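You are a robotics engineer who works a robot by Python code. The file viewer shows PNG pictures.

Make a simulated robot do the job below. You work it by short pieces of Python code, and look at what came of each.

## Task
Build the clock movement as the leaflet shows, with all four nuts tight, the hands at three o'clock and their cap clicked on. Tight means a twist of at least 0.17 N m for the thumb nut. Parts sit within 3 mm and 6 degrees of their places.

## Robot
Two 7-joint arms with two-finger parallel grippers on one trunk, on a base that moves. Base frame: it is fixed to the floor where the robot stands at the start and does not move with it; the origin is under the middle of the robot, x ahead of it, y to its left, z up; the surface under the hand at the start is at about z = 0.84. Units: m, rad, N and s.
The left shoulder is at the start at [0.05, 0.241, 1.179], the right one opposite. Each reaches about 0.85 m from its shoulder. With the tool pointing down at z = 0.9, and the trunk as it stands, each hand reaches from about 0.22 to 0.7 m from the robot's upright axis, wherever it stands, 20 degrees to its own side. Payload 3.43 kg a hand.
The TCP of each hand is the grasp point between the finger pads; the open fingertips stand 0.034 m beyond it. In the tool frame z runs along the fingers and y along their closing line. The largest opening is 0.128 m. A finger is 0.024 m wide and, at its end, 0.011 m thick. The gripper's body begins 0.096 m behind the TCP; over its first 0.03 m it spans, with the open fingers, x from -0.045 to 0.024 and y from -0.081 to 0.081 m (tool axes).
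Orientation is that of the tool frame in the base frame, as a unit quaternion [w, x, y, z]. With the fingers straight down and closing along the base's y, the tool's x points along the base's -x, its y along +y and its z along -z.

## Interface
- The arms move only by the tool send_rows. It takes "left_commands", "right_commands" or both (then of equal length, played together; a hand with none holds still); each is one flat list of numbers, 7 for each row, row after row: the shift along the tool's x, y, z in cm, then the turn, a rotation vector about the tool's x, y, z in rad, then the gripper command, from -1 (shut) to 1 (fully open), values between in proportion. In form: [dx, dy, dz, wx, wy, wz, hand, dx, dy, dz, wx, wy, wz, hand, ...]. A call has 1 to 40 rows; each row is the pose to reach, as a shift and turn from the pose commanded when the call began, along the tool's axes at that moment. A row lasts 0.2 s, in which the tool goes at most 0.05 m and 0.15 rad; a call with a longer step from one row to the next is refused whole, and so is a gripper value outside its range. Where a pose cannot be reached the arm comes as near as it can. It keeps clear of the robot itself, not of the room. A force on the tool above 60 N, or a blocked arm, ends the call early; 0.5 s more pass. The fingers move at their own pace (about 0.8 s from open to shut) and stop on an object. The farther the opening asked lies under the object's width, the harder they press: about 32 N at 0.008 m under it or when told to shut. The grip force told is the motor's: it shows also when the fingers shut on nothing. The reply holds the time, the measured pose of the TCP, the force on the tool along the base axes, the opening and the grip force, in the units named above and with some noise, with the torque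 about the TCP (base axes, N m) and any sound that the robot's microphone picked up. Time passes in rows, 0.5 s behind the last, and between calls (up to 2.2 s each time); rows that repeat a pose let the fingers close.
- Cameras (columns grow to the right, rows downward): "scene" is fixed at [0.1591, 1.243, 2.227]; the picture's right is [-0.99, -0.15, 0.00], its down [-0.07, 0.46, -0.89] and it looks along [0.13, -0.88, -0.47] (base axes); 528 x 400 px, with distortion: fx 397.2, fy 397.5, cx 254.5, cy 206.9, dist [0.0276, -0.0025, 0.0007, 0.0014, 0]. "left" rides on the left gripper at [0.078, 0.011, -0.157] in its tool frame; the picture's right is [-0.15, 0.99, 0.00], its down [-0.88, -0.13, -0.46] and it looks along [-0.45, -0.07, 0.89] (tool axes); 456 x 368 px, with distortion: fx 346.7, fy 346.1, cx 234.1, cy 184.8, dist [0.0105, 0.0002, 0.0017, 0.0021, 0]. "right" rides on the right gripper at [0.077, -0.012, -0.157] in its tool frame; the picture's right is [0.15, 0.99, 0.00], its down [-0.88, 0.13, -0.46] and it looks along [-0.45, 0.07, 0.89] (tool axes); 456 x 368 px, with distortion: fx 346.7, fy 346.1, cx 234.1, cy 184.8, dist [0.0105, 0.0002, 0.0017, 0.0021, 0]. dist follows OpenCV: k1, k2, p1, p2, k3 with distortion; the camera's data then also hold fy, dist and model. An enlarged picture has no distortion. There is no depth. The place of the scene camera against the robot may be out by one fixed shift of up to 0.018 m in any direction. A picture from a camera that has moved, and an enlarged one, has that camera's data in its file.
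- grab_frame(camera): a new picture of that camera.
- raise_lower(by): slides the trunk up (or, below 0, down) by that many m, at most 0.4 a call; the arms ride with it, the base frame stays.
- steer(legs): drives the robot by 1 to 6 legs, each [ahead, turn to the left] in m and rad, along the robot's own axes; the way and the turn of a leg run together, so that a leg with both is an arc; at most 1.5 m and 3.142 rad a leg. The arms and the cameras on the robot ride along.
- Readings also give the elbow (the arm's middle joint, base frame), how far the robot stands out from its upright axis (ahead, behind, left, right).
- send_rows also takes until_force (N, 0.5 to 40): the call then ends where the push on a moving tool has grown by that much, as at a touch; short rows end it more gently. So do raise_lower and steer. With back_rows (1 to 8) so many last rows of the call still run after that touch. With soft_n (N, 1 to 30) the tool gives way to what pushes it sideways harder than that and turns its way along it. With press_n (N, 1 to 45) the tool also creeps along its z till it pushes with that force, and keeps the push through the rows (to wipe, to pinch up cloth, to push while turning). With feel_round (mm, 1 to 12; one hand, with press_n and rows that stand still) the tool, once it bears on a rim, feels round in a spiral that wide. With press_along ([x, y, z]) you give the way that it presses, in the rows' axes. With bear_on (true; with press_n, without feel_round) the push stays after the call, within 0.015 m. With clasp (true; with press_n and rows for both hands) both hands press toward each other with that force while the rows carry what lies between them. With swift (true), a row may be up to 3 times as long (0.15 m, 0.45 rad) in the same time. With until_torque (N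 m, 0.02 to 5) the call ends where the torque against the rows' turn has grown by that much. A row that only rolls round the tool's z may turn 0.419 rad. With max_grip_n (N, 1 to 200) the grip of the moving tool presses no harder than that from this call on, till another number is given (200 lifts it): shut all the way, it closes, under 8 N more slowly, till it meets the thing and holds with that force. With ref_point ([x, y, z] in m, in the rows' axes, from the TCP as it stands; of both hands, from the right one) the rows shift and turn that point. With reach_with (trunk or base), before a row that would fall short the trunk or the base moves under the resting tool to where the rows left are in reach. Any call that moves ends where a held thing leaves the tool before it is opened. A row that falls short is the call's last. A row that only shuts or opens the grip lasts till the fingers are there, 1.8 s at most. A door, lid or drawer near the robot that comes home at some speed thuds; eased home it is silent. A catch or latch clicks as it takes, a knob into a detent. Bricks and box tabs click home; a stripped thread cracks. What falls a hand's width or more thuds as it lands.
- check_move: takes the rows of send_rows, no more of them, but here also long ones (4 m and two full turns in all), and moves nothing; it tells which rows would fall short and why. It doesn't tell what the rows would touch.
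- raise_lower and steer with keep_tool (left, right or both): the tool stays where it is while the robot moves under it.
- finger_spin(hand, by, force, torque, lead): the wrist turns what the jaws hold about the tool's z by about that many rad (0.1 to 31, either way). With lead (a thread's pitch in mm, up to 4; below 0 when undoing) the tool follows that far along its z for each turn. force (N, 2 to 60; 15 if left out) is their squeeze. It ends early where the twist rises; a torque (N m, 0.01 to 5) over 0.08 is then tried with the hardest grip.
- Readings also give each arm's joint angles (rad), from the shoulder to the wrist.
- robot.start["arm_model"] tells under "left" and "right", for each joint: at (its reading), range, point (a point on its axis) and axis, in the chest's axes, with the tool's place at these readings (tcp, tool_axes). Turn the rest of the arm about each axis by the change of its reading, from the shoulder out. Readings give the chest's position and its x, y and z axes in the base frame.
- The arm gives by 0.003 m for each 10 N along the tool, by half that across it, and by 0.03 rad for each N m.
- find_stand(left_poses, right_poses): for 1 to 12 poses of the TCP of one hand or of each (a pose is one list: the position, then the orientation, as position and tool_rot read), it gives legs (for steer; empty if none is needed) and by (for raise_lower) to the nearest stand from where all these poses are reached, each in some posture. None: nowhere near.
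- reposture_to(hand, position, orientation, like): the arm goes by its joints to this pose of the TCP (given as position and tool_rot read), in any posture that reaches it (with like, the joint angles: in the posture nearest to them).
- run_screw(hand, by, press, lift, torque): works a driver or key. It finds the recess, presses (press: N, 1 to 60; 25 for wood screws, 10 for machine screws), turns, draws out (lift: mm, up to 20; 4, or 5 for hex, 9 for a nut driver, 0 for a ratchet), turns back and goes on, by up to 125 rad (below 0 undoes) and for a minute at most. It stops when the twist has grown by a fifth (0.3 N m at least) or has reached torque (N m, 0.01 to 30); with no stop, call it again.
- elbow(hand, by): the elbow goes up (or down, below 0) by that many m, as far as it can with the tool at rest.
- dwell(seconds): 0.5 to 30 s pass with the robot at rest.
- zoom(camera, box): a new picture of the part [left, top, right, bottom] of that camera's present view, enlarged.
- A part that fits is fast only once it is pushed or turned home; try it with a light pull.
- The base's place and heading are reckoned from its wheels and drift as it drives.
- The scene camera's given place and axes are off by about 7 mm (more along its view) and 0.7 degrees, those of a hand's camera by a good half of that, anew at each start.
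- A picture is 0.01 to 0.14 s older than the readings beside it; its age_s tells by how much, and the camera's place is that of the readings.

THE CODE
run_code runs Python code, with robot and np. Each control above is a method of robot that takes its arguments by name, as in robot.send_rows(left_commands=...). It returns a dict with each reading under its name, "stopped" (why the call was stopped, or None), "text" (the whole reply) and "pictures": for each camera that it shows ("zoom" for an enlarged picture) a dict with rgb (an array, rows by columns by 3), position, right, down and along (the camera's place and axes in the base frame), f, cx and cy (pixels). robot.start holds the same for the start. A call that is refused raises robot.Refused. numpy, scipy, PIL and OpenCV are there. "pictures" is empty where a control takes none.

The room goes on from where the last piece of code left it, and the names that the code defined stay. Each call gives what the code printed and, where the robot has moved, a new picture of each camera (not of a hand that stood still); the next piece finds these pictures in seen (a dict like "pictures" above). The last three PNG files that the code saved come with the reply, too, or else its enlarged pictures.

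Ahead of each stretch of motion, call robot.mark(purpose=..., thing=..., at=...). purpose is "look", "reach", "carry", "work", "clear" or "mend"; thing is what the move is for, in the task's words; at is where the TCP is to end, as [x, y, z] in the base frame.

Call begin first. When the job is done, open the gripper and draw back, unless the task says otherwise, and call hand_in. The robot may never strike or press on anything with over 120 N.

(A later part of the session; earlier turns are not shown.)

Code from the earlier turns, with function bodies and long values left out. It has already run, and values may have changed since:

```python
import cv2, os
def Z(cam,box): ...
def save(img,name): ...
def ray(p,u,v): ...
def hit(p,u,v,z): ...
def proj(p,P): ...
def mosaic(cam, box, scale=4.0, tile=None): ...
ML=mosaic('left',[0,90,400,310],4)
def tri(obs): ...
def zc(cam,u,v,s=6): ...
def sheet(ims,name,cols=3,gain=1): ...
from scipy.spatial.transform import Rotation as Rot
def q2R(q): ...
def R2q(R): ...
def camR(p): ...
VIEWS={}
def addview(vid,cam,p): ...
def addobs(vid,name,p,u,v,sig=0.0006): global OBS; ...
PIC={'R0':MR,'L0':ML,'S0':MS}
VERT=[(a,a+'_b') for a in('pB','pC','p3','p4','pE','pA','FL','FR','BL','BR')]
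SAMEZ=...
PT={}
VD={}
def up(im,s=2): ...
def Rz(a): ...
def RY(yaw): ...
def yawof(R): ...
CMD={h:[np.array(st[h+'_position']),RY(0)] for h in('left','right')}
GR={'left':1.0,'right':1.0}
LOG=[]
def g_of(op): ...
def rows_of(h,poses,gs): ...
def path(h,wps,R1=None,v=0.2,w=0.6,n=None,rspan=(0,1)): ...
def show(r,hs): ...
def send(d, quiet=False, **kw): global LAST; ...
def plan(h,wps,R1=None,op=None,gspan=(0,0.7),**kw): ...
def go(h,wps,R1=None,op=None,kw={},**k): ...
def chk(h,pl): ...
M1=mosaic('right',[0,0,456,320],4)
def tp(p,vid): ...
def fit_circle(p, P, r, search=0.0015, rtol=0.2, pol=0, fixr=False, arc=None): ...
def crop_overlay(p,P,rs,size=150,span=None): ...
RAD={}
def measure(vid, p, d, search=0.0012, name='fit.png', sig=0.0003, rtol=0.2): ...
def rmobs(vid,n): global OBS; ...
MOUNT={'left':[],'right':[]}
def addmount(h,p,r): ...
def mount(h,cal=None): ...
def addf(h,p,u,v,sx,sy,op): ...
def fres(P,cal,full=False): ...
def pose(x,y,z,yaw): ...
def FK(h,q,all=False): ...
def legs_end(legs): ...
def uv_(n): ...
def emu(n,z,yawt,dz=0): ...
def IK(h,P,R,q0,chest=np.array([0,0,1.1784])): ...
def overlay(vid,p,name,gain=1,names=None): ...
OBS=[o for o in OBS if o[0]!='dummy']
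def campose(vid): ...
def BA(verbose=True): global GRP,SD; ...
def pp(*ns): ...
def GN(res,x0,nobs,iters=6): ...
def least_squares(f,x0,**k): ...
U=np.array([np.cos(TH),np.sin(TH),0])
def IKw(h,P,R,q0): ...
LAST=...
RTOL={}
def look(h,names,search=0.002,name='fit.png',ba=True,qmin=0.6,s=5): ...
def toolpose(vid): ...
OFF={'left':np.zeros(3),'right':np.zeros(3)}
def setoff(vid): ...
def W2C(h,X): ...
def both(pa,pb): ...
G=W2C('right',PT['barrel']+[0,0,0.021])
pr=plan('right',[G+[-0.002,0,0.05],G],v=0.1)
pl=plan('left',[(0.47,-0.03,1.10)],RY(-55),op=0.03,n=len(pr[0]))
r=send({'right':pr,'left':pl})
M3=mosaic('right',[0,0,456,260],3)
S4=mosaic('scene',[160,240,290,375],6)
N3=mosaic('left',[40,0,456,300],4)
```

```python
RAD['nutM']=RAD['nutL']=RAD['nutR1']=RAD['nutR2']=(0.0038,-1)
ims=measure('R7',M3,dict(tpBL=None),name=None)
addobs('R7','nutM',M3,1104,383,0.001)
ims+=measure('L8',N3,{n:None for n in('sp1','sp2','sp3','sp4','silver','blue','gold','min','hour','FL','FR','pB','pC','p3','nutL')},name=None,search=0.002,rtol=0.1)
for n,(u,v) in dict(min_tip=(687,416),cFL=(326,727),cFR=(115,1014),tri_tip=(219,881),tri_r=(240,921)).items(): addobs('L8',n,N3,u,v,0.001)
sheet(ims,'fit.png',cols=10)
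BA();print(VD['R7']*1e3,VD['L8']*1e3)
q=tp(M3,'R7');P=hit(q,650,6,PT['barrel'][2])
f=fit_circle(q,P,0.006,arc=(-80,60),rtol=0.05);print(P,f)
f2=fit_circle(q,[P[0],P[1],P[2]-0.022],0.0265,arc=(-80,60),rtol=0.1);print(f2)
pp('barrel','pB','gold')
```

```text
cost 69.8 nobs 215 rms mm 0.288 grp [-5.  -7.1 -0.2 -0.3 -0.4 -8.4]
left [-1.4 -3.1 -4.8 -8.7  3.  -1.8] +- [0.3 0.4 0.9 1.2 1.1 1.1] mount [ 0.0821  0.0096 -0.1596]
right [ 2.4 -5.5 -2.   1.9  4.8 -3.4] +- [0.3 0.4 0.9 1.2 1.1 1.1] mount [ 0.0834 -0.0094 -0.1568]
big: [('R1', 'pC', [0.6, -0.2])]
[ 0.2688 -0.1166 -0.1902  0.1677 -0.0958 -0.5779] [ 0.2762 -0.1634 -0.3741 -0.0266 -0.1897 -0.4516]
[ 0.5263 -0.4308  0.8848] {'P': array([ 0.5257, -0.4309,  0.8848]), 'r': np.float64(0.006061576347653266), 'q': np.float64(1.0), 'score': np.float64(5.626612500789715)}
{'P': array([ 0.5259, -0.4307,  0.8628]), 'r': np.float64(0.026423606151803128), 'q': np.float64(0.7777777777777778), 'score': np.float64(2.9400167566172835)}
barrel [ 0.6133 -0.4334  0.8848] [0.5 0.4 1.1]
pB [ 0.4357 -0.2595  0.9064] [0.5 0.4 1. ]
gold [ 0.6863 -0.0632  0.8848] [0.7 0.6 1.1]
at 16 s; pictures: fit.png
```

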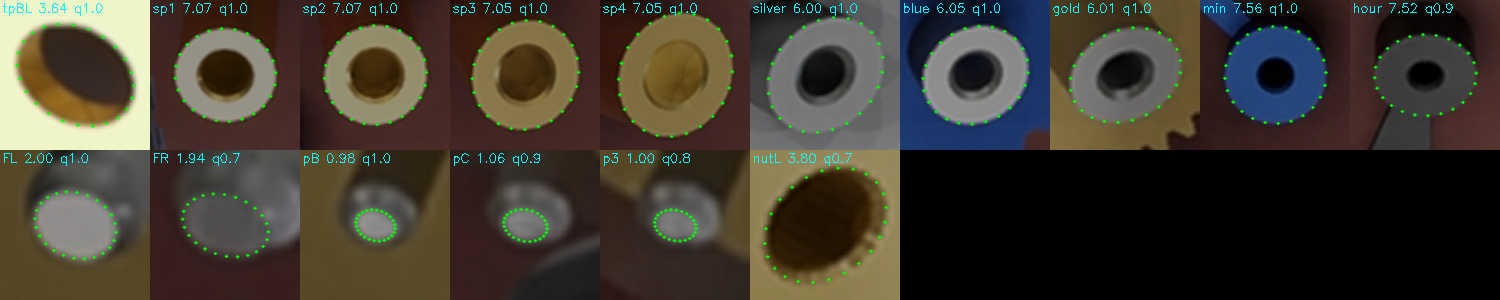

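```python
PT['barrel2']=f['P'].copy();RAD['barrel2']=(0.006,0);SAMEZ[4].append('barrel2')
u,v=proj(q,f['P']);addobs('R7','barrel2',M3,u,v,0.0005)
print(setoff('R7'))
G=W2C('right',PT['barrel2']+[0,0,0.021])-[0,0.0007,0.0003]
robot.mark(purpose='reach',thing='barrel',at=G.tolist())
r=go('right',[G+0.03*U,G],v=0.1)
def intool(h,zt,rad,guess=(0,0),search=0.004,pol=0,s=4,name='ih.png',rtol=0.08,arc=None,pic=None):
    # circle at tool height zt, in the tool frame (calibrated mount)
    t,Rm=mount(h);F=np.diag([1.,1,1])
    def astool(p): 
        q=dict(p);q.update(position=t,right=Rm[:,0],down=Rm[:,1],along=Rm[:,2]);return q
    if pic is None:
        base=dict(f=346.7,fy=346.1,cx=234.1,cy=184.8);u,v=proj(astool(base),[guess[0],guess[1],zt]);pic=zc(h,u,v,s)
    q=astool(pic);f=fit_circle(q,[guess[0],guess[1],zt],rad,search=search,pol=pol,rtol=rtol,arc=arc)
    if name: save(np.hstack([cv2.resize(pic['rgb'],(456,368)),crop_overlay(q,f['P'],[f['r']],size=368)]),name)
    f['pic']=pic;f['tq']=q
    print('in tool mm',(f['P']*1e3).round(2),'r',round(f['r']*1e3,3),'q',round(f['q'],2));return f
f=intool('right',0.021,0.006)
```

```text
[-0.  -0.7 -0.4]
right pos [0.5242, -0.4319, 0.9053] err mm [-1.6 -1.  -0.6] rot err mrad [-4. -2.  0.] F [0.9, -0.4, 0.3] T [0.0, -0.02, -0.03] open 0.03 grip 0.0 q [1.681, 0.499, -1.859, 1.497, -1.457, 1.347, -2.189]
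{'clock': 18.2, "right joints allow a turn about the tool's z of": [5.236, -0.698], 'chest position': [0.0606, -0.1722, 1.1818]}
in tool mm [-0.03  0.37 21.  ] r 6.003 q 1.0
at 18 s; pictures: scene, right, ih.png
```

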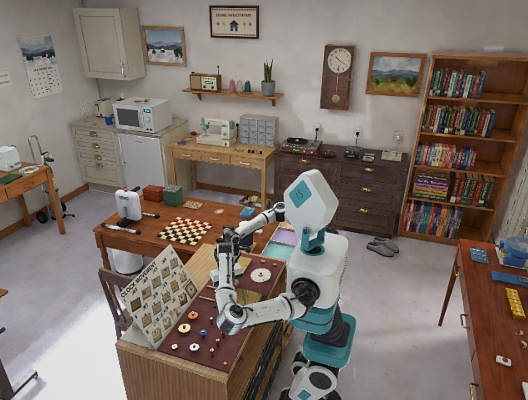

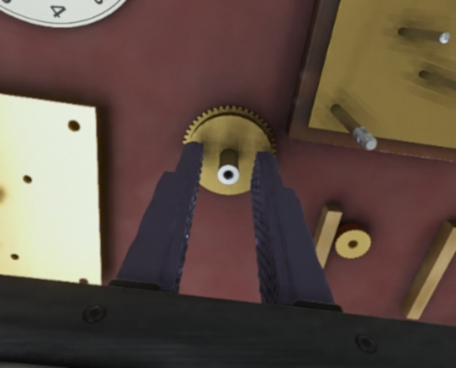

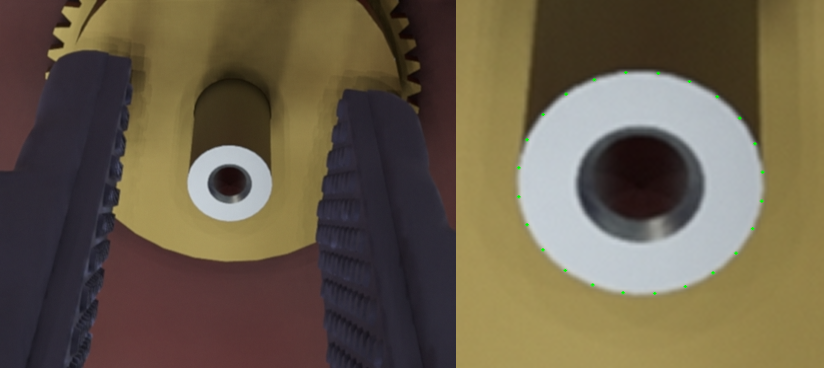

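```python
v=look('right',['barrel2','BR','p4','pE','tpFL','tpB','tpA'],name=None);print(setoff(v))
def hold(h,n,g): return [(CMD[h][0].copy(),CMD[h][1].copy())]*n,[g]*n
def grip(h,g=-1.0,**kw): return send({h:hold(h,1,g)},**kw)
r=grip('right')
f=intool('right',0.021,0.006)
```

```text
R9 {'barrel2': [-0.8, 0.8], 'BR': [-0.7, 0.3], 'p4': [-0.6, 0.8], 'tpFL': [-1.0, 0.9], 'tpB': [-1.2, 1.2], 'tpA': [-1.8, 1.7]}
cost 77.4 nobs 222 rms mm 0.284 grp [-5.2 -7.  -0.2 -0.1  0.  -8.4]
left [-1.4 -3.2 -4.8 -9.2  3.1 -1.7] +- [0.3 0.4 0.9 1.1 1.1 1.1] mount [ 0.0822  0.0096 -0.1595]
right [ 2.4 -5.9 -1.9  0.5  3.8 -3.7] +- [0.3 0.4 0.9 1.1 1.1 1.1] mount [ 0.0836 -0.0094 -0.1567]
big: [('R1', 'pC', [0.5, -0.2])]
VD [ 0.4 -0.2  0.1 -2.  -1.9  0.4]
[1.2 0.7 0.9]
right pos [0.5244, -0.4316, 0.9054] err mm [-1.4 -0.7 -0.5] rot err mrad [-2.  0.  0.] F [0.6, 0.5, -1.4] T [-0.01, -0.01, 0.04] open 0.0112 grip 32.7 q [1.681, 0.499, -1.857, 1.497, -1.456, 1.347, -2.189]
{'clock': 18.8, "right joints allow a turn about the tool's z of": [5.236, -0.698], 'chest position': [0.0607, -0.1721, 1.1817]}
in tool mm [-0.53 -0.22 21.  ] r 6.033 q 0.82
at 19 s; pictures: scene, right, ih.png
```

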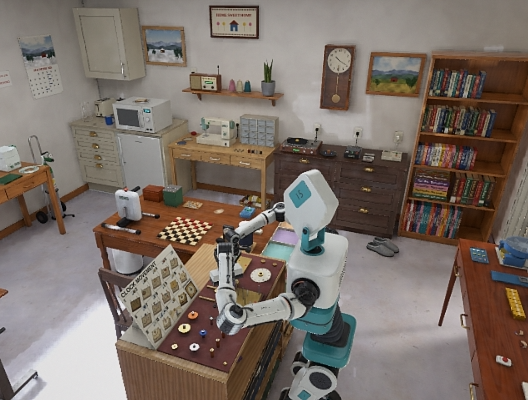

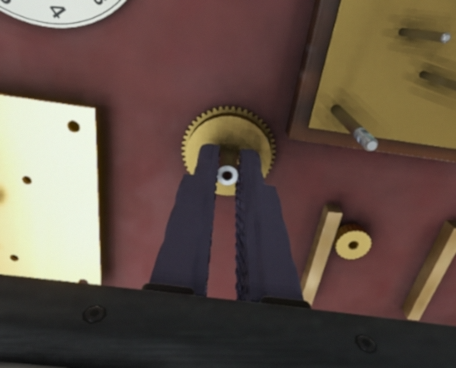

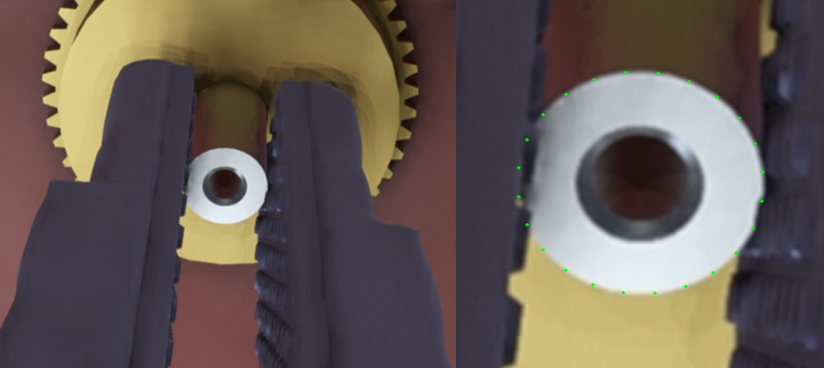

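```python
Pt,Rt=toolpose(v);zt=(Rt.T@(PT['barrel2']-Pt))[2];print(zt)
f=intool('right',zt,0.006,pic=f['pic'],name=None)
HELD={'right':dict(top=f['P'].copy(),ax=Rt.T@np.array([0,0,-1.]),L=0.038)};print(HELD)
f2=intool('right',zt+0.022,0.0265,s=3,search=0.002,arc=(-70,70),name='ih.png')
def bottom(h): H=HELD[h];return H['top']+H['ax']*H['L']
def tcp_for(h,X,R=None): R=CMD[h][1] if R is None else R; return W2C(h,np.array(X)-R@bottom(h))
T=tcp_for('right',PT['pB']+[0,0,0.005]);print(T)
p0=CMD['right'][0]
robot.mark(purpose='carry',thing='barrel',at=(T-[0,0,0.047]).tolist())
pr=plan('right',[p0+[0,0,0.06],[p0[0]-0.012,p0[1]+0.025,1.018],[T[0]+0.006,T[1]-0.012,1.022],[T[0],T[1]+0.0005,1.0],T],v=0.15)
print(np.array([p for p,_ in pr[0]]));chk('right',pr)
r=send({'right':pr})
```

```text
0.02152570712386895
in tool mm [-0.78 -0.19 21.53] r 6.053 q 0.85
{'right': {'top': array([-0.0008, -0.0002,  0.0215]), 'ax': array([0.0034, 0.0024, 1.    ]), 'L': 0.038}}
in tool mm [ 0.98 -0.25 43.53] r 26.573 q 0.97
[ 0.4338 -0.26    0.9699]
[[ 0.5258 -0.4309  0.9098]
 [ 0.5258 -0.4309  0.9216]
 [ 0.5258 -0.4309  0.9413]
 [ 0.5257 -0.4308  0.9687]
 [ 0.5221 -0.4231  0.9968]
 [ 0.5137 -0.4058  1.018 ]
 [ 0.4998 -0.3798  1.0198]
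 [ 0.4853 -0.3541  1.0207]
 [ 0.4707 -0.3284  1.0214]
 [ 0.4563 -0.3027  1.0218]
 [ 0.4422 -0.2767  1.022 ]
 [ 0.4342 -0.2603  1.0052]
 [ 0.4338 -0.2596  0.9856]
 [ 0.4338 -0.2599  0.9738]
 [ 0.4338 -0.26    0.9699]]
every row is in reach
right pos [0.4328, -0.2599, 0.9697] err mm [-1.   0.1 -0.2] rot err mrad [-2.  0.  0.] F [0.5, -0.8, -2.2] T [0.02, 0.05, 0.01] open 0.0112 grip 31.7 q [1.826, 0.229, -1.752, 1.789, -1.353, 1.405, -1.642]
{'clock': 22.2, "right joints allow a turn about the tool's z of": [5.236, -1.396], 'chest position': [0.0608, -0.1723, 1.1775]}
at 22 s; pictures: scene, right, ih.png
```

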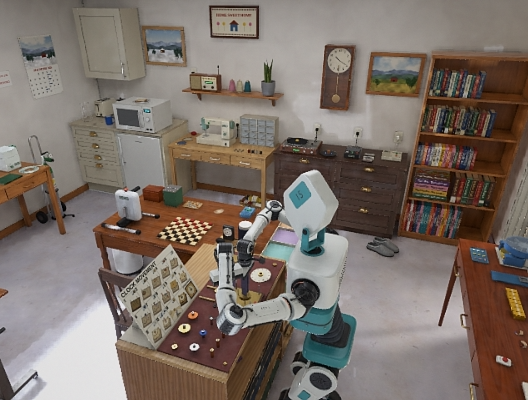

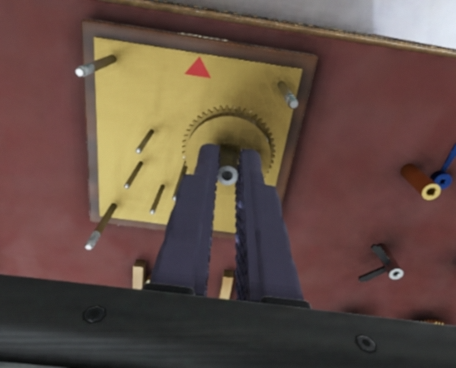

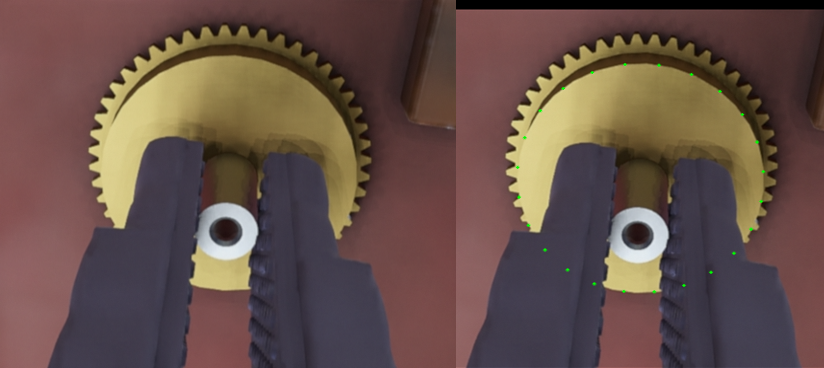

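```python
v=look('right',['FR','FL','BR','p3','p4','pE','sp1','anchor','min'],name='fit.png');print(setoff(v))
f=intool('right',zt,0.006,name=None);f3=intool('right',zt+0.022,0.0265,s=3,search=0.002,arc=(-70,70),name=None)
def offset(h,vid,target):
    Pt,Rt=toolpose(vid);b=Pt+Rt@bottom(h);d=np.array(target)-b;ax=Rt@HELD[h]['ax']
    print('target - part bottom mm',(d*1e3).round(2),'tilt mrad',(ax[:2]*1e3).round(1));return d
HELD['right']['top']=f['P'].copy()
d=offset('right',v,PT['pB'])
vl=look('left',['FL','FR','sp1','sp2','hour','gold','silver'],name=None,ba=True)
def side(h,vid,pts,rings,name='side.png',s=6):
    q0=tp(PIC[vid],vid);u,v_=proj(q0,np.mean(pts,0));z=zc(h,u,v_,s);q=tp(z,vid);im=up(z['rgb'],2).copy()
    for P,rr in rings:
        th=np.linspace(0,2*np.pi,36,endpoint=False)
        for a in proj(q,np.array(P)+np.stack([rr*np.cos(th),rr*np.sin(th),0*th],-1)): cv2.circle(im,(int((a[0]*2+.5)*16),int((a[1]*2+.5)*16)),18,(0,255,0),-1,cv2.LINE_AA,4)
    save(im,name);return q
Pt,Rt=toolpose(v);b=Pt+Rt@bottom('right')
qs=side('left',vl,[b,PT['pB']],[(b+[0,0,0.012],0.0263),(PT['pB']-[0,0,0.02],0.002),(PT['pB_b'],0.002)])
```

```text
R10 {'FR': [0.5, -0.8], 'FL': [0.2, -1.6], 'BR': [-0.0, -0.6], 'p3': [0.2, -1.0], 'p4': [0.1, -1.0], 'pE': [0.1, -1.0], 'sp1': [-0.2, -1.9], 'anchor': [-0.3, -1.6], 'min': [-0.1, -1.9]}
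cost 82.2 nobs 231 rms mm 0.278 grp [-5.  -7.2 -0.3 -0.1 -0.1 -8.2]
left [-1.4 -3.3 -4.6 -9.4  3.1 -1.6] +- [0.3 0.4 0.9 1.1 1.1 1.1] mount [ 0.0821  0.0096 -0.1593]
right [ 2.7 -6.  -2.1  0.8  3.3 -3.6] +- [0.2 0.4 0.9 1.  1.  1. ] mount [ 0.0837 -0.0092 -0.1567]
big: [('R1', 'pC', [0.5, -0.2])]
VD [-0.3  1.   0.9  0.3  0.5 -0.8]
[ 0.5 -0.4  0.2]
in tool mm [-0.81 -0.15 21.53] r 6.042 q 0.82
in tool mm [ 0.96 -0.25 43.53] r 26.545 q 0.99
target - part bottom mm [ 1.56  0.98 -4.1 ] tilt mrad [-0.6 -0.7]
L11 {'FL': [0.4, -0.4], 'FR': [0.3, -0.3], 'sp1': [0.4, -0.7], 'sp2': [0.4, -0.7], 'hour': [0.2, -0.6], 'gold': [0.2, -0.9], 'silver': [0.4, -0.9]}
cost 84.1 nobs 238 rms mm 0.274 grp [-4.9 -7.2 -0.3 -0.1 -0.1 -8.3]
left [-1.5 -3.3 -5.1 -9.3  3.1 -1.7] +- [0.3 0.4 0.9 1.  1.  1. ] mount [ 0.0821  0.0096 -0.1592]
right [ 2.7 -6.  -2.2  0.8  3.3 -3.5] +- [0.2 0.4 0.9 1.  1.  1. ] mount [ 0.0837 -0.0092 -0.1568]
big: [('R1', 'pC', [0.5, -0.2])]
VD [-0.3  0.4  0.3  0.2  0.3  0.6]
at 22 s; pictures: fit.png, side.png
```

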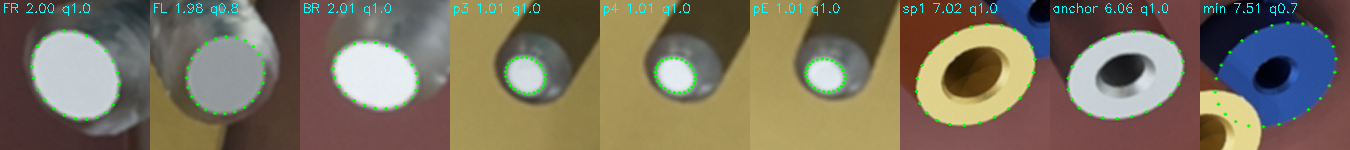

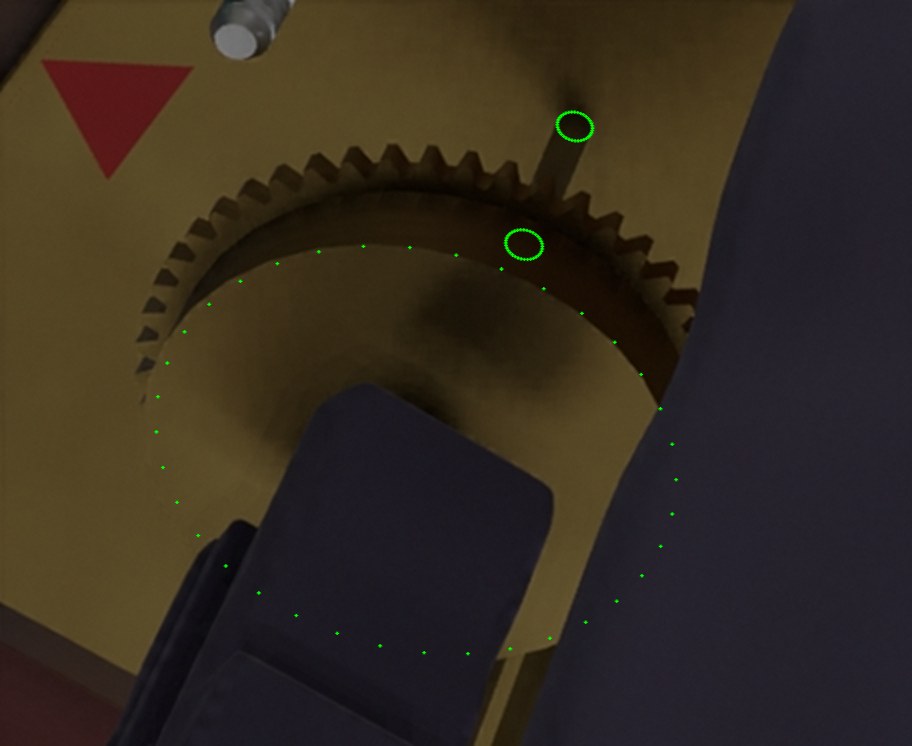

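```python
d=offset('right',v,PT['pB']);Pt,Rt=toolpose(v);b=Pt+Rt@bottom('right')
for dz in(0.011,0.012,0.013):
    g=fit_circle(qs,b+[0,0,dz],0.027,search=0.003,rtol=0.04,arc=(40,200));print(dz,((g['P']-b)*1e3).round(2),g['r'],g['q'])
    g=intool('right',zt+0.038-dz,0.027,pic=f3['pic'],search=0.002,arc=(-70,70),name=None);print('   own cam',((Pt+Rt@g['P']-b)*1e3).round(2))
```

```text
target - part bottom mm [ 1.49  0.99 -3.96] tilt mrad [-0.6 -0.7]
0.011 [-0.41 -1.76 11.  ] 0.027096325884672402 0.9027777777777778
in tool mm [-1.13 -0.03 48.53] r 27.249 q 0.99
   own cam [ 0.42 -0.02 11.  ]
0.012 [-0.42 -0.85 12.  ] 0.02701641705765716 0.9027777777777778
in tool mm [-0.69 -0.08 47.53] r 27.1 q 0.99
   own cam [-0.02  0.03 12.  ]
0.013 [-0.42  0.06 13.  ] 0.026934099764308786 0.9166666666666666
in tool mm [-0.26 -0.12 46.53] r 26.962 q 0.97
   own cam [-0.45  0.08 13.  ]
at 22 s; pictures: none, as the robot has not moved
```

```python
def insert(h,dxy,gap,depth,over=0.001,F=8,**kw):
    p0,R=CMD[h];p1=p0+[dxy[0],dxy[1],0]
    zs=[-gap*0.15,-gap*0.4];xy=[0.6,1.0];z=-gap*0.4
    while z>-(gap+0.004): z-=0.002;zs.append(z)
    end=-(gap+depth)
    while z-0.005>end+0.004: z-=0.005;zs.append(z)
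    while z>end-over+1e-6: z=max(z-max(0.001,(z-end)*0.5),end-over);zs.append(z)
    poses=[(p0+(p1-p0)*(xy[i] if i<2 else 1)+[0,0,z],R) for i,z in enumerate(zs)]
    z0=LAST[h+'_position'][2]
    r=send({h:(poses,[GR[h]]*len(poses))},until_force=F,**kw)
    print('went down mm',round((z0-r[h+'_position'][2])*1e3,1),'of',round((gap+depth)*1e3,1));return r
r=insert('right',(0.0019,0.0009),0.0045,0.0428)
f=intool('right',zt,0.006,name='ih.png')
```

```text
right pos [0.436, -0.2583, 0.9225] err mm [0.3 0.8 0.9] rot err mrad [-2.  0.  0.] F [-0.1, -1.1, 3.0] T [-0.06, 0.01, 0.02] open 0.0112 grip 32.0 q [1.752, 0.206, -1.827, 1.778, -1.438, 1.325, -1.63]
{'clock': 25.8, "right joints allow a turn about the tool's z of": [5.061, -1.222], 'chest position': [0.0608, -0.1718, 1.1787]}
went down mm 47.2 of 47.3
in tool mm [-0.81 -0.15 21.53] r 6.041 q 0.79
at 26 s; pictures: scene, right, ih.png
```

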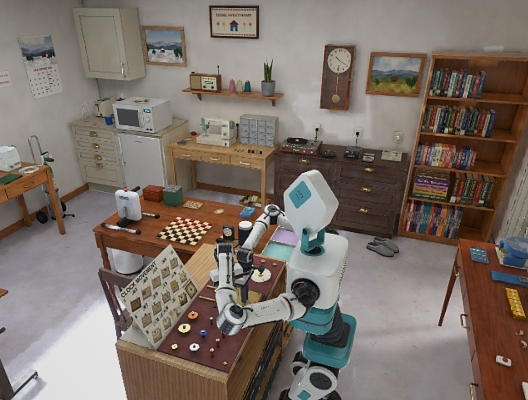

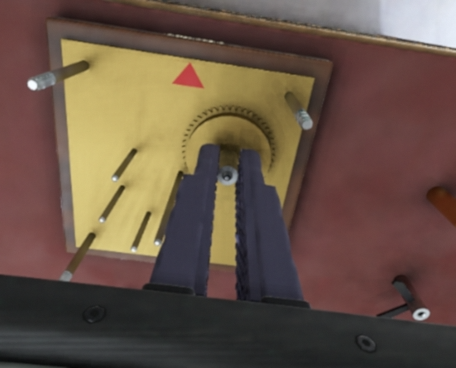

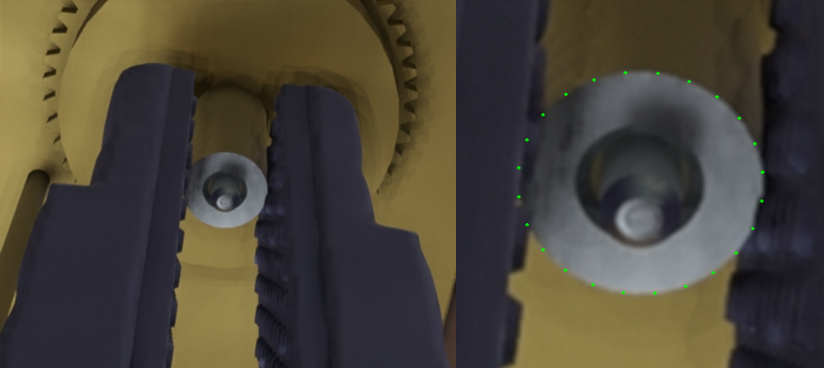

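```python
v=look('right',['FR','FL','p3','p4','pE','pC','anchor'],name=None);print(setoff(v));offset('right',v,PT['pB_b'])
def zaxis(vid,p,n,u,v):
    q=tp(p,vid);d=ray(q,u,v);o=q['position'];t=((PT[n]-o)[:2]@d[:2])/(d[:2]@d[:2]);X=o+t*d;return round((PT[n][2]-X[2])*1e3,1),round(np.linalg.norm((X-PT[n])[:2])*1e3,1)
for n,uv in(('gold',(1335,740)),('silver',(1357,325)),('blue',(1136,558))): print(n,zaxis('L8',N3,n,*uv))
print('copper',zaxis('R1',M1,'copper',1622,1183),zaxis('L0',ML,'copper',729,768))
print('silver',zaxis('L0',ML,'silver',1198,592),'blue',zaxis('L0',ML,'blue',970,586))
def predict(h,P,R,names):
    t,Rm=mount(h);Rc=R@Rm;q=dict(f=346.7,cx=234.1,cy=184.8,position=np.array(P)+R@t,right=Rc[:,0],down=Rc[:,1],along=Rc[:,2])
    return {n:proj(q,PT[n]).round().tolist() for n in names}
for P_,y in(((0.42,-0.57,1.10),20),((0.42,-0.57,1.14),22)): print(predict('right',P_,RY(y),['FL','FR','BL','BR','pC','p4','pA']),IKw('right',P_,RY(y),LAST['right_joint angles'])[0].round(2))
```

```text
R12 {'FR': [-0.2, 0.6], 'FL': [-0.2, 0.8], 'p3': [-0.1, 0.6], 'p4': [-0.0, 0.6], 'pE': [0.1, 0.6], 'pC': [-0.0, 0.6], 'anchor': [0.2, 1.1]}
cost 84.8 nobs 245 rms mm 0.27 grp [-4.9 -7.2 -0.3 -0.1 -0.2 -8.3]
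left [-1.5 -3.3 -5.1 -9.3  3.2 -1.7] +- [0.3 0.4 0.9 1.  1.  1. ] mount [ 0.0822  0.0096 -0.1592]
right [ 2.7 -5.9 -2.2  1.   3.4 -3.5] +- [0.2 0.4 0.9 0.9 0.9 0.9] mount [ 0.0838 -0.0092 -0.1568]
big: [('R1', 'pC', [0.5, -0.2])]
VD [ 0.2 -0.6 -0.2 -0.2  0.3 -0.3]
[-0.3 -0.9 -0.1]
target - part bottom mm [-0.86  0.17  1.08] tilt mrad [-1.6 -0.6]
gold (np.float64(21.3), np.float64(0.6))
silver (np.float64(13.4), np.float64(0.3))
blue (np.float64(10.2), np.float64(0.4))
copper (np.float64(18.3), np.float64(0.5)) (np.float64(17.1), np.float64(0.2))
silver (np.float64(13.6), np.float64(0.1)) blue (np.float64(10.5), np.float64(0.1))
{'FL': [501.0, 235.0], 'FR': [440.0, 172.0], 'BL': [413.0, 295.0], 'BR': [350.0, 244.0], 'pC': [434.0, 251.0], 'p4': [387.0, 223.0], 'pA': [395.0, 260.0]} [ 2.07  0.99 -1.72  1.73 -1.26  1.79 -2.97]
{'FL': [473.0, 224.0], 'FR': [418.0, 164.0], 'BL': [392.0, 279.0], 'BR': [336.0, 229.0], 'pC': [411.0, 236.0], 'p4': [370.0, 210.0], 'pA': [377.0, 245.0]} [ 2.02  0.95 -1.55  1.65 -1.26  1.93 -3.  ]
at 26 s; pictures: 289_zoom.png, 290_zoom.png, 291_zoom.png
```

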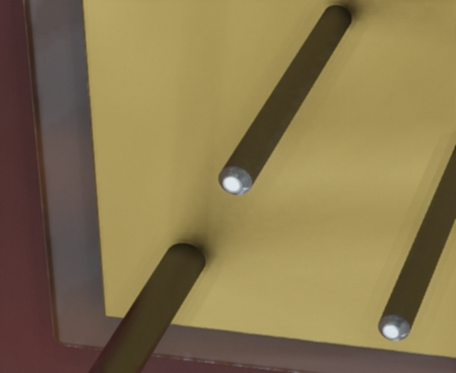

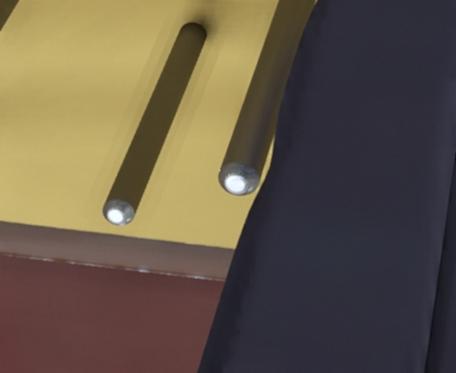

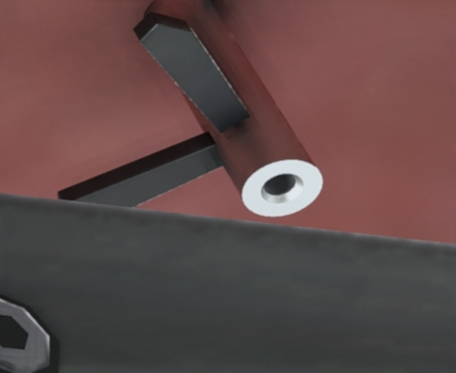

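```python
RP=Rot.from_rotvec(U*np.radians(18)).as_matrix()@RY(0);PARK=np.array([0.44,-0.57,1.10])
print(predict('right',PARK,RP,['FL','FR','BL','BR','pC','p4','pA']),IKw('right',PARK,RP,LAST['right_joint angles'])[0].round(2))
def release_plan(h,op,up,wps,R1=None,op2=None,n0=2,**k):
    # open in place, rise straight, flow on
    p0=CMD[h][0];g0=GR[h];GR[h]=g_of(op)
    k.setdefault('rspan',(0.25,1));k.setdefault('gspan',(0.25,0.8))
    pl=plan(h,[p0+[0,0,up*0.5],p0+[0,0,up]]+list(wps),R1,op2,**k);GR[h]=g0
    a=hold(h,n0,g_of(op));return a[0]+pl[0],a[1]+pl[1]
p0=CMD['right'][0]
pr=release_plan('right',0.022,0.07,[[0.435,-0.36,1.06],PARK],RP,v=0.2)
print(setoff(vl));LY=-30
G=W2C('left',PT['gold']+[0,0,0.021])
pl=plan('left',[G+[-0.03,0.005,0.10],G+[0,0,0.04],G],RY(LY),op=0.028,v=0.15,rspan=(0,0.7))
print(len(pr[0]),len(pl[0]));chk('right',pr);chk('left',pl)
robot.mark(purpose='clear',thing='barrel',at=PARK.tolist())
r=send({'right':pr})
robot.mark(purpose='reach',thing='brass centre wheel',at=G.tolist())
r=send({'left':pl})
f=intool('left',0.021,0.006)
```

```text
{'FL': [469.0, 77.0], 'FR': [398.0, 43.0], 'BL': [410.0, 166.0], 'BR': [340.0, 147.0], 'pC': [417.0, 119.0], 'p4': [365.0, 112.0], 'pA': [384.0, 142.0]} [ 1.89  1.06 -1.54  1.58 -1.13  1.71 -2.77]
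[ 0.5 -0.  -1.4]
16 15
every row is in reach
every row is in reach
right pos [0.4386, -0.57, 1.1001] err mm [-1.4  0.   0.1] rot err mrad [0. 2. 4.] F [-0.1, 0.1, 0.1] T [0.03, -0.02, 0.02] open 0.0222 grip 0.1 q [1.878, 1.066, -1.532, 1.588, -1.136, 1.709, -2.772]
{'clock': 30.3, "right joints allow a turn about the tool's z of": [5.934, -0.175], 'chest position': [0.061, -0.1721, 1.1802]}
left pos [0.6852, -0.0639, 0.9077] err mm [-0.5 -0.5  0.3] rot err mrad [ 1. -2. -5.] F [-0.1, 0.4, 1.4] T [-0.02, -0.04, -0.02] open 0.0283 grip 0.0 q [1.553, 0.585, -1.67, 1.159, 1.599, -1.464, 0.283]
{'clock': 33.8, "left joints allow a turn about the tool's z of": [3.142, -2.618], 'chest position': [0.0614, -0.1728, 1.181]}
in tool mm [ 0.29  1.47 21.  ] r 5.933 q 0.97
at 34 s; pictures: scene, right, left, ih.png
```

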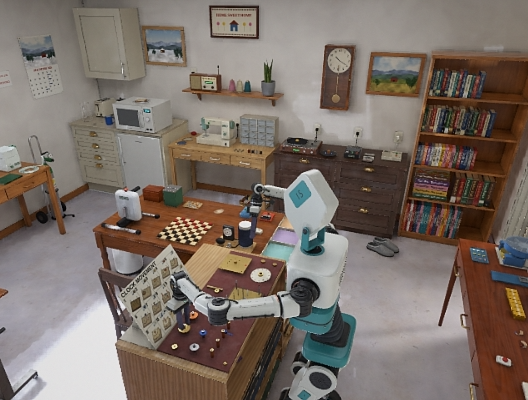

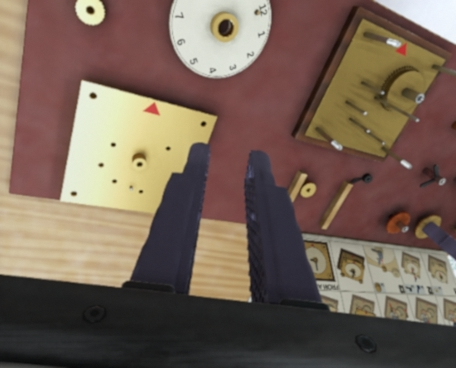

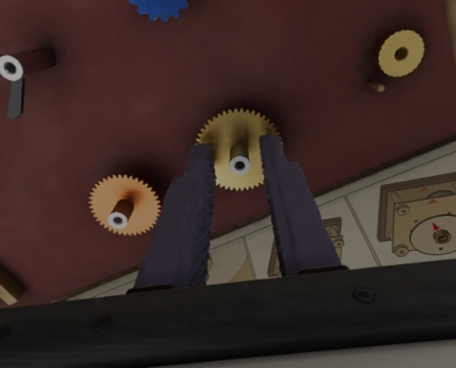

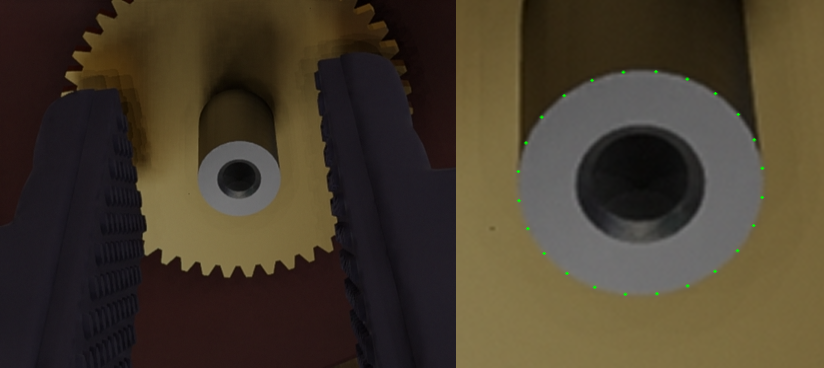

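```python
PT['barS']=PT['pB_b']+[0,0,0.038];RAD['barS']=(0.006,0)
vr=look('right',['FR','BR','BL','p4','pE','pA','pC','barS','dial','tpFR','tpB','tpC','tpBR','nutR1','hour','copper'],name='fit.png',ba=False)
VERT.append(('barS','pB_b'))
v=look('left',['gold','copper','anchor','nutL'],name='fit2.png');print(setoff(v))
pp('barS','pB_b','pB','gold','barrel')
Pt,Rt=toolpose(v);print(Rt.T@(PT['gold']-Pt))
```

```text
R13 {'FR': [2.4, 0.1], 'BR': [2.5, 0.4], 'BL': [2.6, 0.7], 'p4': [2.3, -1.3], 'pE': [2.5, -1.4], 'pA': [2.3, -1.2], 'pC': [2.3, -1.1], 'barS': [2.8, 0.3], 'dial': [2.3, -0.1], 'tpFR': [2.1, 0.3], 'tpB': [2.6, 0.2], 'tpC': [2.1, -0.2], 'tpBR': [2.8, 0.2], 'hour': [2.9, 1.0], 'copper': [3.1, 1.2]}
L14 {'gold': [-0.9, 0.1], 'copper': [-1.0, 0.1], 'anchor': [-1.3, -0.1], 'nutL': [-1.0, 0.3]}
cost 123.8 nobs 264 rms mm 0.271 grp [-4.8 -7.3 -0.4  0.1 -0.4 -8.1]
left [-1.3 -3.2 -4.8 -9.4  3.2 -1.6] +- [0.3 0.4 0.9 1.  0.9 0.9] mount [ 0.082   0.0096 -0.1592]
right [ 2.9 -6.  -2.2  1.5  3.4 -3.5] +- [0.2 0.4 0.9 0.8 0.8 0.9] mount [ 0.0837 -0.0092 -0.1568]
big: [('R0', 'pC', [-0.4, -0.1]), ('R1', 'pC', [0.2, -0.2]), ('R13', 'p4', [1.0, 0.1]), ('R13', 'pE', [1.0, 0.0]), ('R13', 'pA', [0.9, 0.2]), ('R13', 'pC', [0.4, 0.1])]
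VD [ 0.6 -0.3 -0.2 -0.2 -0.6  0. ]
[-0.5 -0.5  0.7]
barS [ 0.4358 -0.2594  0.9022] [0.4 0.4 0.9]
pB_b [ 0.4357 -0.2594  0.8639] [0.4 0.3 0.9]
pB [ 0.4356 -0.2595  0.9064] [0.4 0.3 0.8]
gold [ 0.686  -0.0635  0.8851] [0.5 0.4 0.9]
barrel [ 0.613  -0.4333  0.8851] [0.4 0.3 0.9]
[-0.0007  0.0014  0.0233]
at 34 s; pictures: fit.png, fit2.png
```

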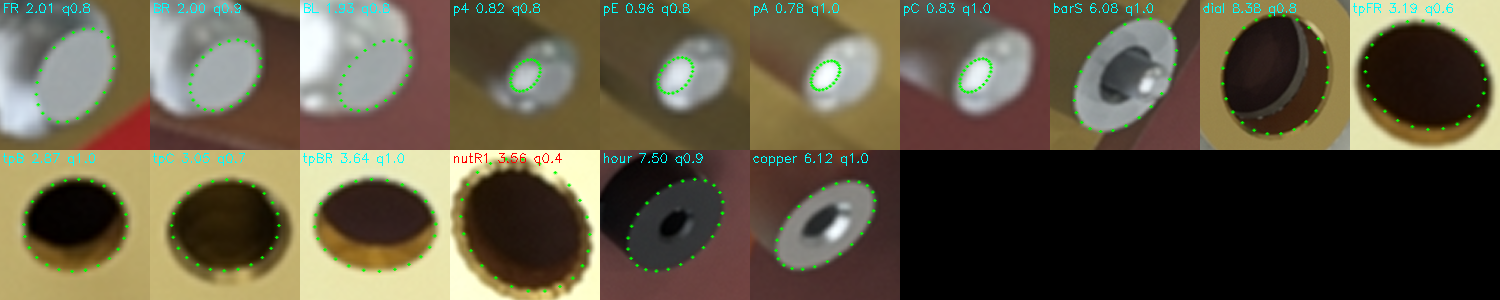

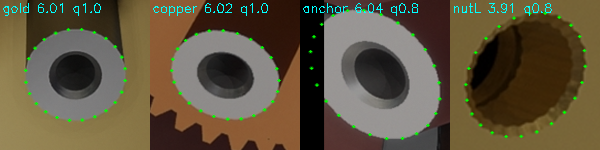

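```python
for n in('p4','pE','pA','pC','dial','tpFR','tpC'):rmobs('R13',n)
OBS=[o if not(o[0] in('R0','R1') and o[1] in('pB','pC','p3','p4','pE','pA')) else o[:4]+(0.0008,) for o in OBS]
BA();pp('barS','pB_b','pB','pC','gold');print(setoff(v))
Pt,Rt=toolpose(v);e=Rt.T@(PT['gold']-Pt);print(e)
def close_at(h,e,zt,g=-1.0,n=3,**kw):
    # shift so the thing is centred at tool height zt, shutting on the way
    p0,R=CMD[h];d=R@np.array([e[0],e[1],e[2]-zt]);g0=GR[h]
    poses=[(p0+d*min(1,(i+1)/2),R) for i in range(n)];gs=[g0+(g-g0)*0.25]+[g]*(n-1)
    return send({h:(poses,gs)},**kw)
r=close_at('left',e,0.0215)
v=look('left',['gold','copper','anchor','nutL'],name=None)
```

```text
cost 86.5 nobs 257 rms mm 0.264 grp [-4.7 -7.2 -0.4 -0.  -0.3 -8.1]
left [-1.4 -3.2 -4.8 -9.4  3.3 -1.7] +- [0.3 0.4 0.9 1.  0.9 0.9] mount [ 0.0821  0.0096 -0.1593]
right [ 2.9 -6.  -2.3  1.5  3.4 -3.5] +- [0.2 0.4 0.9 0.8 0.8 0.9] mount [ 0.0837 -0.0092 -0.1568]
big: []
barS [ 0.4359 -0.2594  0.9021] [0.4 0.4 0.9]
pB_b [ 0.4357 -0.2594  0.8641] [0.4 0.3 0.9]
pB [ 0.4356 -0.2595  0.9067] [0.4 0.3 0.9]
pC [ 0.45   -0.2935  0.944 ] [0.4 0.3 0.9]
gold [ 0.686  -0.0635  0.8851] [0.5 0.4 0.9]
[-0.5 -0.5  0.6]
[-0.0007  0.0014  0.0232]
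left pos [0.6859, -0.0638, 0.9062] err mm [-1.1 -1.2  0.6] rot err mrad [ 1. -2. -5.] F [-0.1, 0.3, 0.8] T [0.03, 0.02, 0.02] open 0.0107 grip 32.0 q [1.552, 0.585, -1.67, 1.154, 1.597, -1.463, 0.278]
{'clock': 34.4, "left joints allow a turn about the tool's z of": [3.142, -2.618], 'chest position': [0.0614, -0.1728, 1.181]}
L15 {'gold': [1.8, 1.3], 'copper': [1.8, 0.9], 'nutL': [1.6, 1.7]}
cost 90.1 nobs 260 rms mm 0.262 grp [-4.7 -7.1 -0.3 -0.  -0.3 -8. ]
left [-1.8 -3.3 -4.8 -9.6  3.4 -1.7] +- [0.3 0.4 0.9 1.  0.9 0.9] mount [ 0.0821  0.0096 -0.1594]
right [ 2.8 -6.  -2.3  1.3  3.5 -3.6] +- [0.2 0.4 0.9 0.8 0.8 0.8] mount [ 0.0837 -0.0092 -0.1568]
big: []
VD [-1.  -1.  -0.5 -0.1  0.5 -1. ]
at 34 s; pictures: scene, left, 318_zoom.png, 319_zoom.png, 320_zoom.png
```

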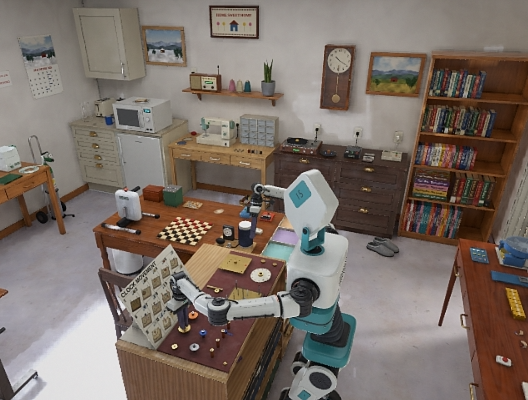

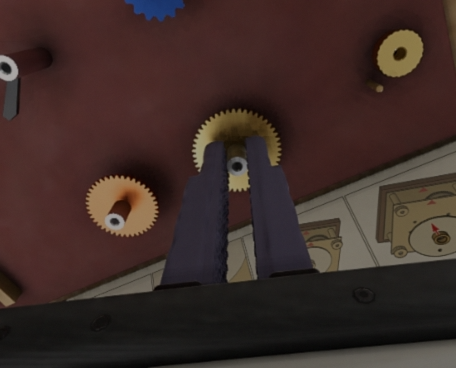

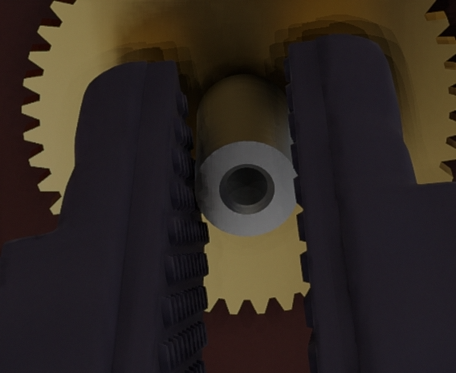

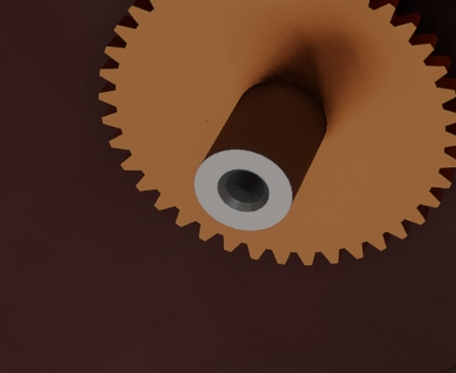

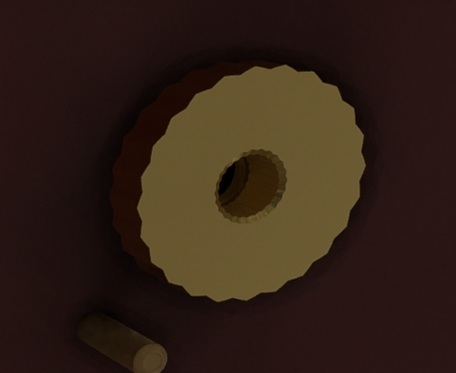

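```python
for h in MOUNT: print(h,'\n',((np.array(MOUNT[h])-np.mean(MOUNT[h],0))*1e3).round(1))
for l in LOG:
    for h in('left','right'):
        P,R=FK(h,l[h+'_joint angles']);A=np.array(l['chest axes']).T;P=A@P+l['chest position'];R=A@R
        print(h,((P-l[h+'_position'])*1e3).round(1),(Rot.from_matrix(R@q2R(l[h+'_tool_rot']).T).as_rotvec()*1e3).round(1),end='  ')
    print()
Pt,Rt=toolpose(v);zt=(Rt.T@(PT['gold']-Pt))[2];print(zt,Rt.T@(PT['gold']-Pt))
f=intool('left',zt,0.006)
```

```text
left 
 [[-0.  -0.3 -1.1 -0.8  1.1  0.2]
 [-0.1 -0.8 -0.1 -0.1  0.3  1.6]
 [ 0.5  0.2  1.  -0.8 -1.8  0.9]
 [-0.8 -0.   2.1 -1.1 -1.3 -0.3]
 [ 0.6 -1.1 -0.7  2.2  1.3 -0.5]
 [-0.2  1.9 -1.1  0.6  0.5 -1.9]]
right 
 [[ 0.6  0.6 -1.   2.4  1.9 -1.3]
 [ 1.2  0.7 -0.8  3.7 -0.   0.5]
 [-0.9  0.3  1.3 -0.5 -0.3 -0.7]
 [ 0.  -0.2 -0.  -1.1 -0.2  1. ]
 [ 0.4 -0.8  0.1 -0.2  1.6 -0.5]
 [-0.2  1.1 -0.8 -0.7  4.   2.4]
 [-0.4 -0.8  0.8 -0.8 -3.1 -0.7]
 [ 0.9 -0.1 -0.1 -0.2 -2.2  0.1]
 [-1.6 -0.8  0.5 -2.6 -1.6 -0.8]]
left [ 0.9 -0.3  0.4] [ 1.7 -1.4 -0.4]  right [ 0.2  0.1 -0.1] [-2.2  1.3 -1.4]  
left [-0.4  0.6 -0.7] [-1.4 -2.  -1.8]  right [-0.5  0.6 -0.1] [ 0.3  2.1 -0.4]  
left [-0.   0.3 -1. ] [-1.4 -0.7  1.6]  right [1.2 1.  0.8] [ 0.7  1.3 -2.7]  
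left [-0.   0.8 -1.1] [-0.7 -0.8  2.3]  right [1.3 1.4 1.2] [ 0.5 -1.  -2.7]  
left [-0.4  0.6 -2.8] [0.1 0.1 1.2]  right [ 0.5  0.1 -0.6] [-1.6 -0.6 -2.1]  
left [ 0.3  1.2 -2.2] [-1.9 -0.4  3.4]  right [-0.4  1.  -0.3] [-0.  -0.2 -0.6]  
left [-0.2  0.4 -1.9] [-1.1 -0.8 -1.8]  right [ 0.8  1.  -0.2] [ 1.3 -0.5  0.7]  
left [ 0.2 -0.9 -0.6] [-0.9  0.4  1.9]  right [ 1.1 -0.3 -0.5] [ 0.7 -0.8 -0.4]  
left [0.9 0.4 0.4] [ 0.3 -1.2  1.6]  right [ 1.1 -0.3 -0.5] [ 0.7 -0.8 -0.4]  
0.021616384296111985 [-0.0003 -0.      0.0216]
in tool mm [-0.33 -0.04 21.62] r 6.0 q 0.83
at 34 s; pictures: ih.png
```

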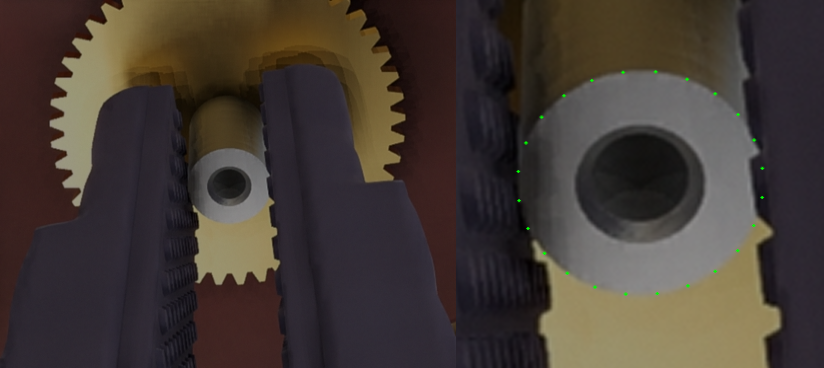

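```python
def setheld(h,vid,n,L,rad=0.006,**k):
    Pt,Rt=toolpose(vid);zt=(Rt.T@(PT[n]-Pt))[2];f=intool(h,zt,rad,name=None,**k)
    HELD[h]=dict(top=f['P'].copy(),ax=Rt.T@np.array([0,0,-1.]),L=L,rad=rad);return f
def carry(h,target,R1=None,gap=0.005,clear=0.955,lift=0.035,v=0.2,via=None,w=0.7):
    R1=CMD[h][1] if R1 is None else R1
    T=tcp_for(h,np.array(target)+[0,0,gap],R1);p0=CMD[h][0];zc_=max(clear+bottom(h)[2],T[2]+0.008)
    d=T-p0;d[2]=0;L=np.linalg.norm(d);d/=L
    a=p0+d*min(0.05,L*0.25);a[2]=zc_-0.003;b=T-d*min(0.02,L*0.15);b[2]=zc_
    wps=[p0+[0,0,lift*0.5],p0+[0,0,lift],a]+(via or [])+[b,[T[0],T[1],T[2]+(zc_-T[2])*0.45],T]
    pl=plan(h,wps,R1,v=v,w=w,rspan=(0.15,0.85))
    c=robot.check_move(**{h+'_commands':rows_of(h,*pl)})['text']
    if 'every row' not in c: print(c);return None
    return send({h:pl})
HELD['left']=dict(top=f['P'].copy(),ax=Rt.T@np.array([0,0,-1.]),L=0.038,rad=0.006)
OFF['left']=np.array([-0.0005,-0.0005,0.0003])
robot.mark(purpose='carry',thing='brass centre wheel',at=tcp_for('left',PT['pC_b']).tolist())
r=carry('left',PT['pC'])
def aim(h,names,target,**k):
    v=look(h,names,**k);H=HELD[h];f=intool(h,H['top'][2],H['rad'],guess=H['top'][:2],search=0.002,name=None);print('slip mm',((f['P']-H['top'])*1e3).round(2));H['top']=f['P'].copy()
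    return v,offset(h,v,PT[target] if isinstance(target,str) else target)
```

```text
left pos [0.4508, -0.2928, 1.0075] err mm [ 0.5 -0.  -0.8] rot err mrad [ 1. -2. -2.] F [-0.4, -0.2, -0.7] T [0.03, -0.01, 0.0] open 0.0104 grip 32.0 q [1.777, 0.155, -1.593, 1.616, 1.772, -1.574, 1.169]
{'clock': 37.7, "left joints allow a turn about the tool's z of": [4.189, -2.443], 'chest position': [0.0607, -0.1714, 1.1773]}
at 38 s; pictures: scene, left
```

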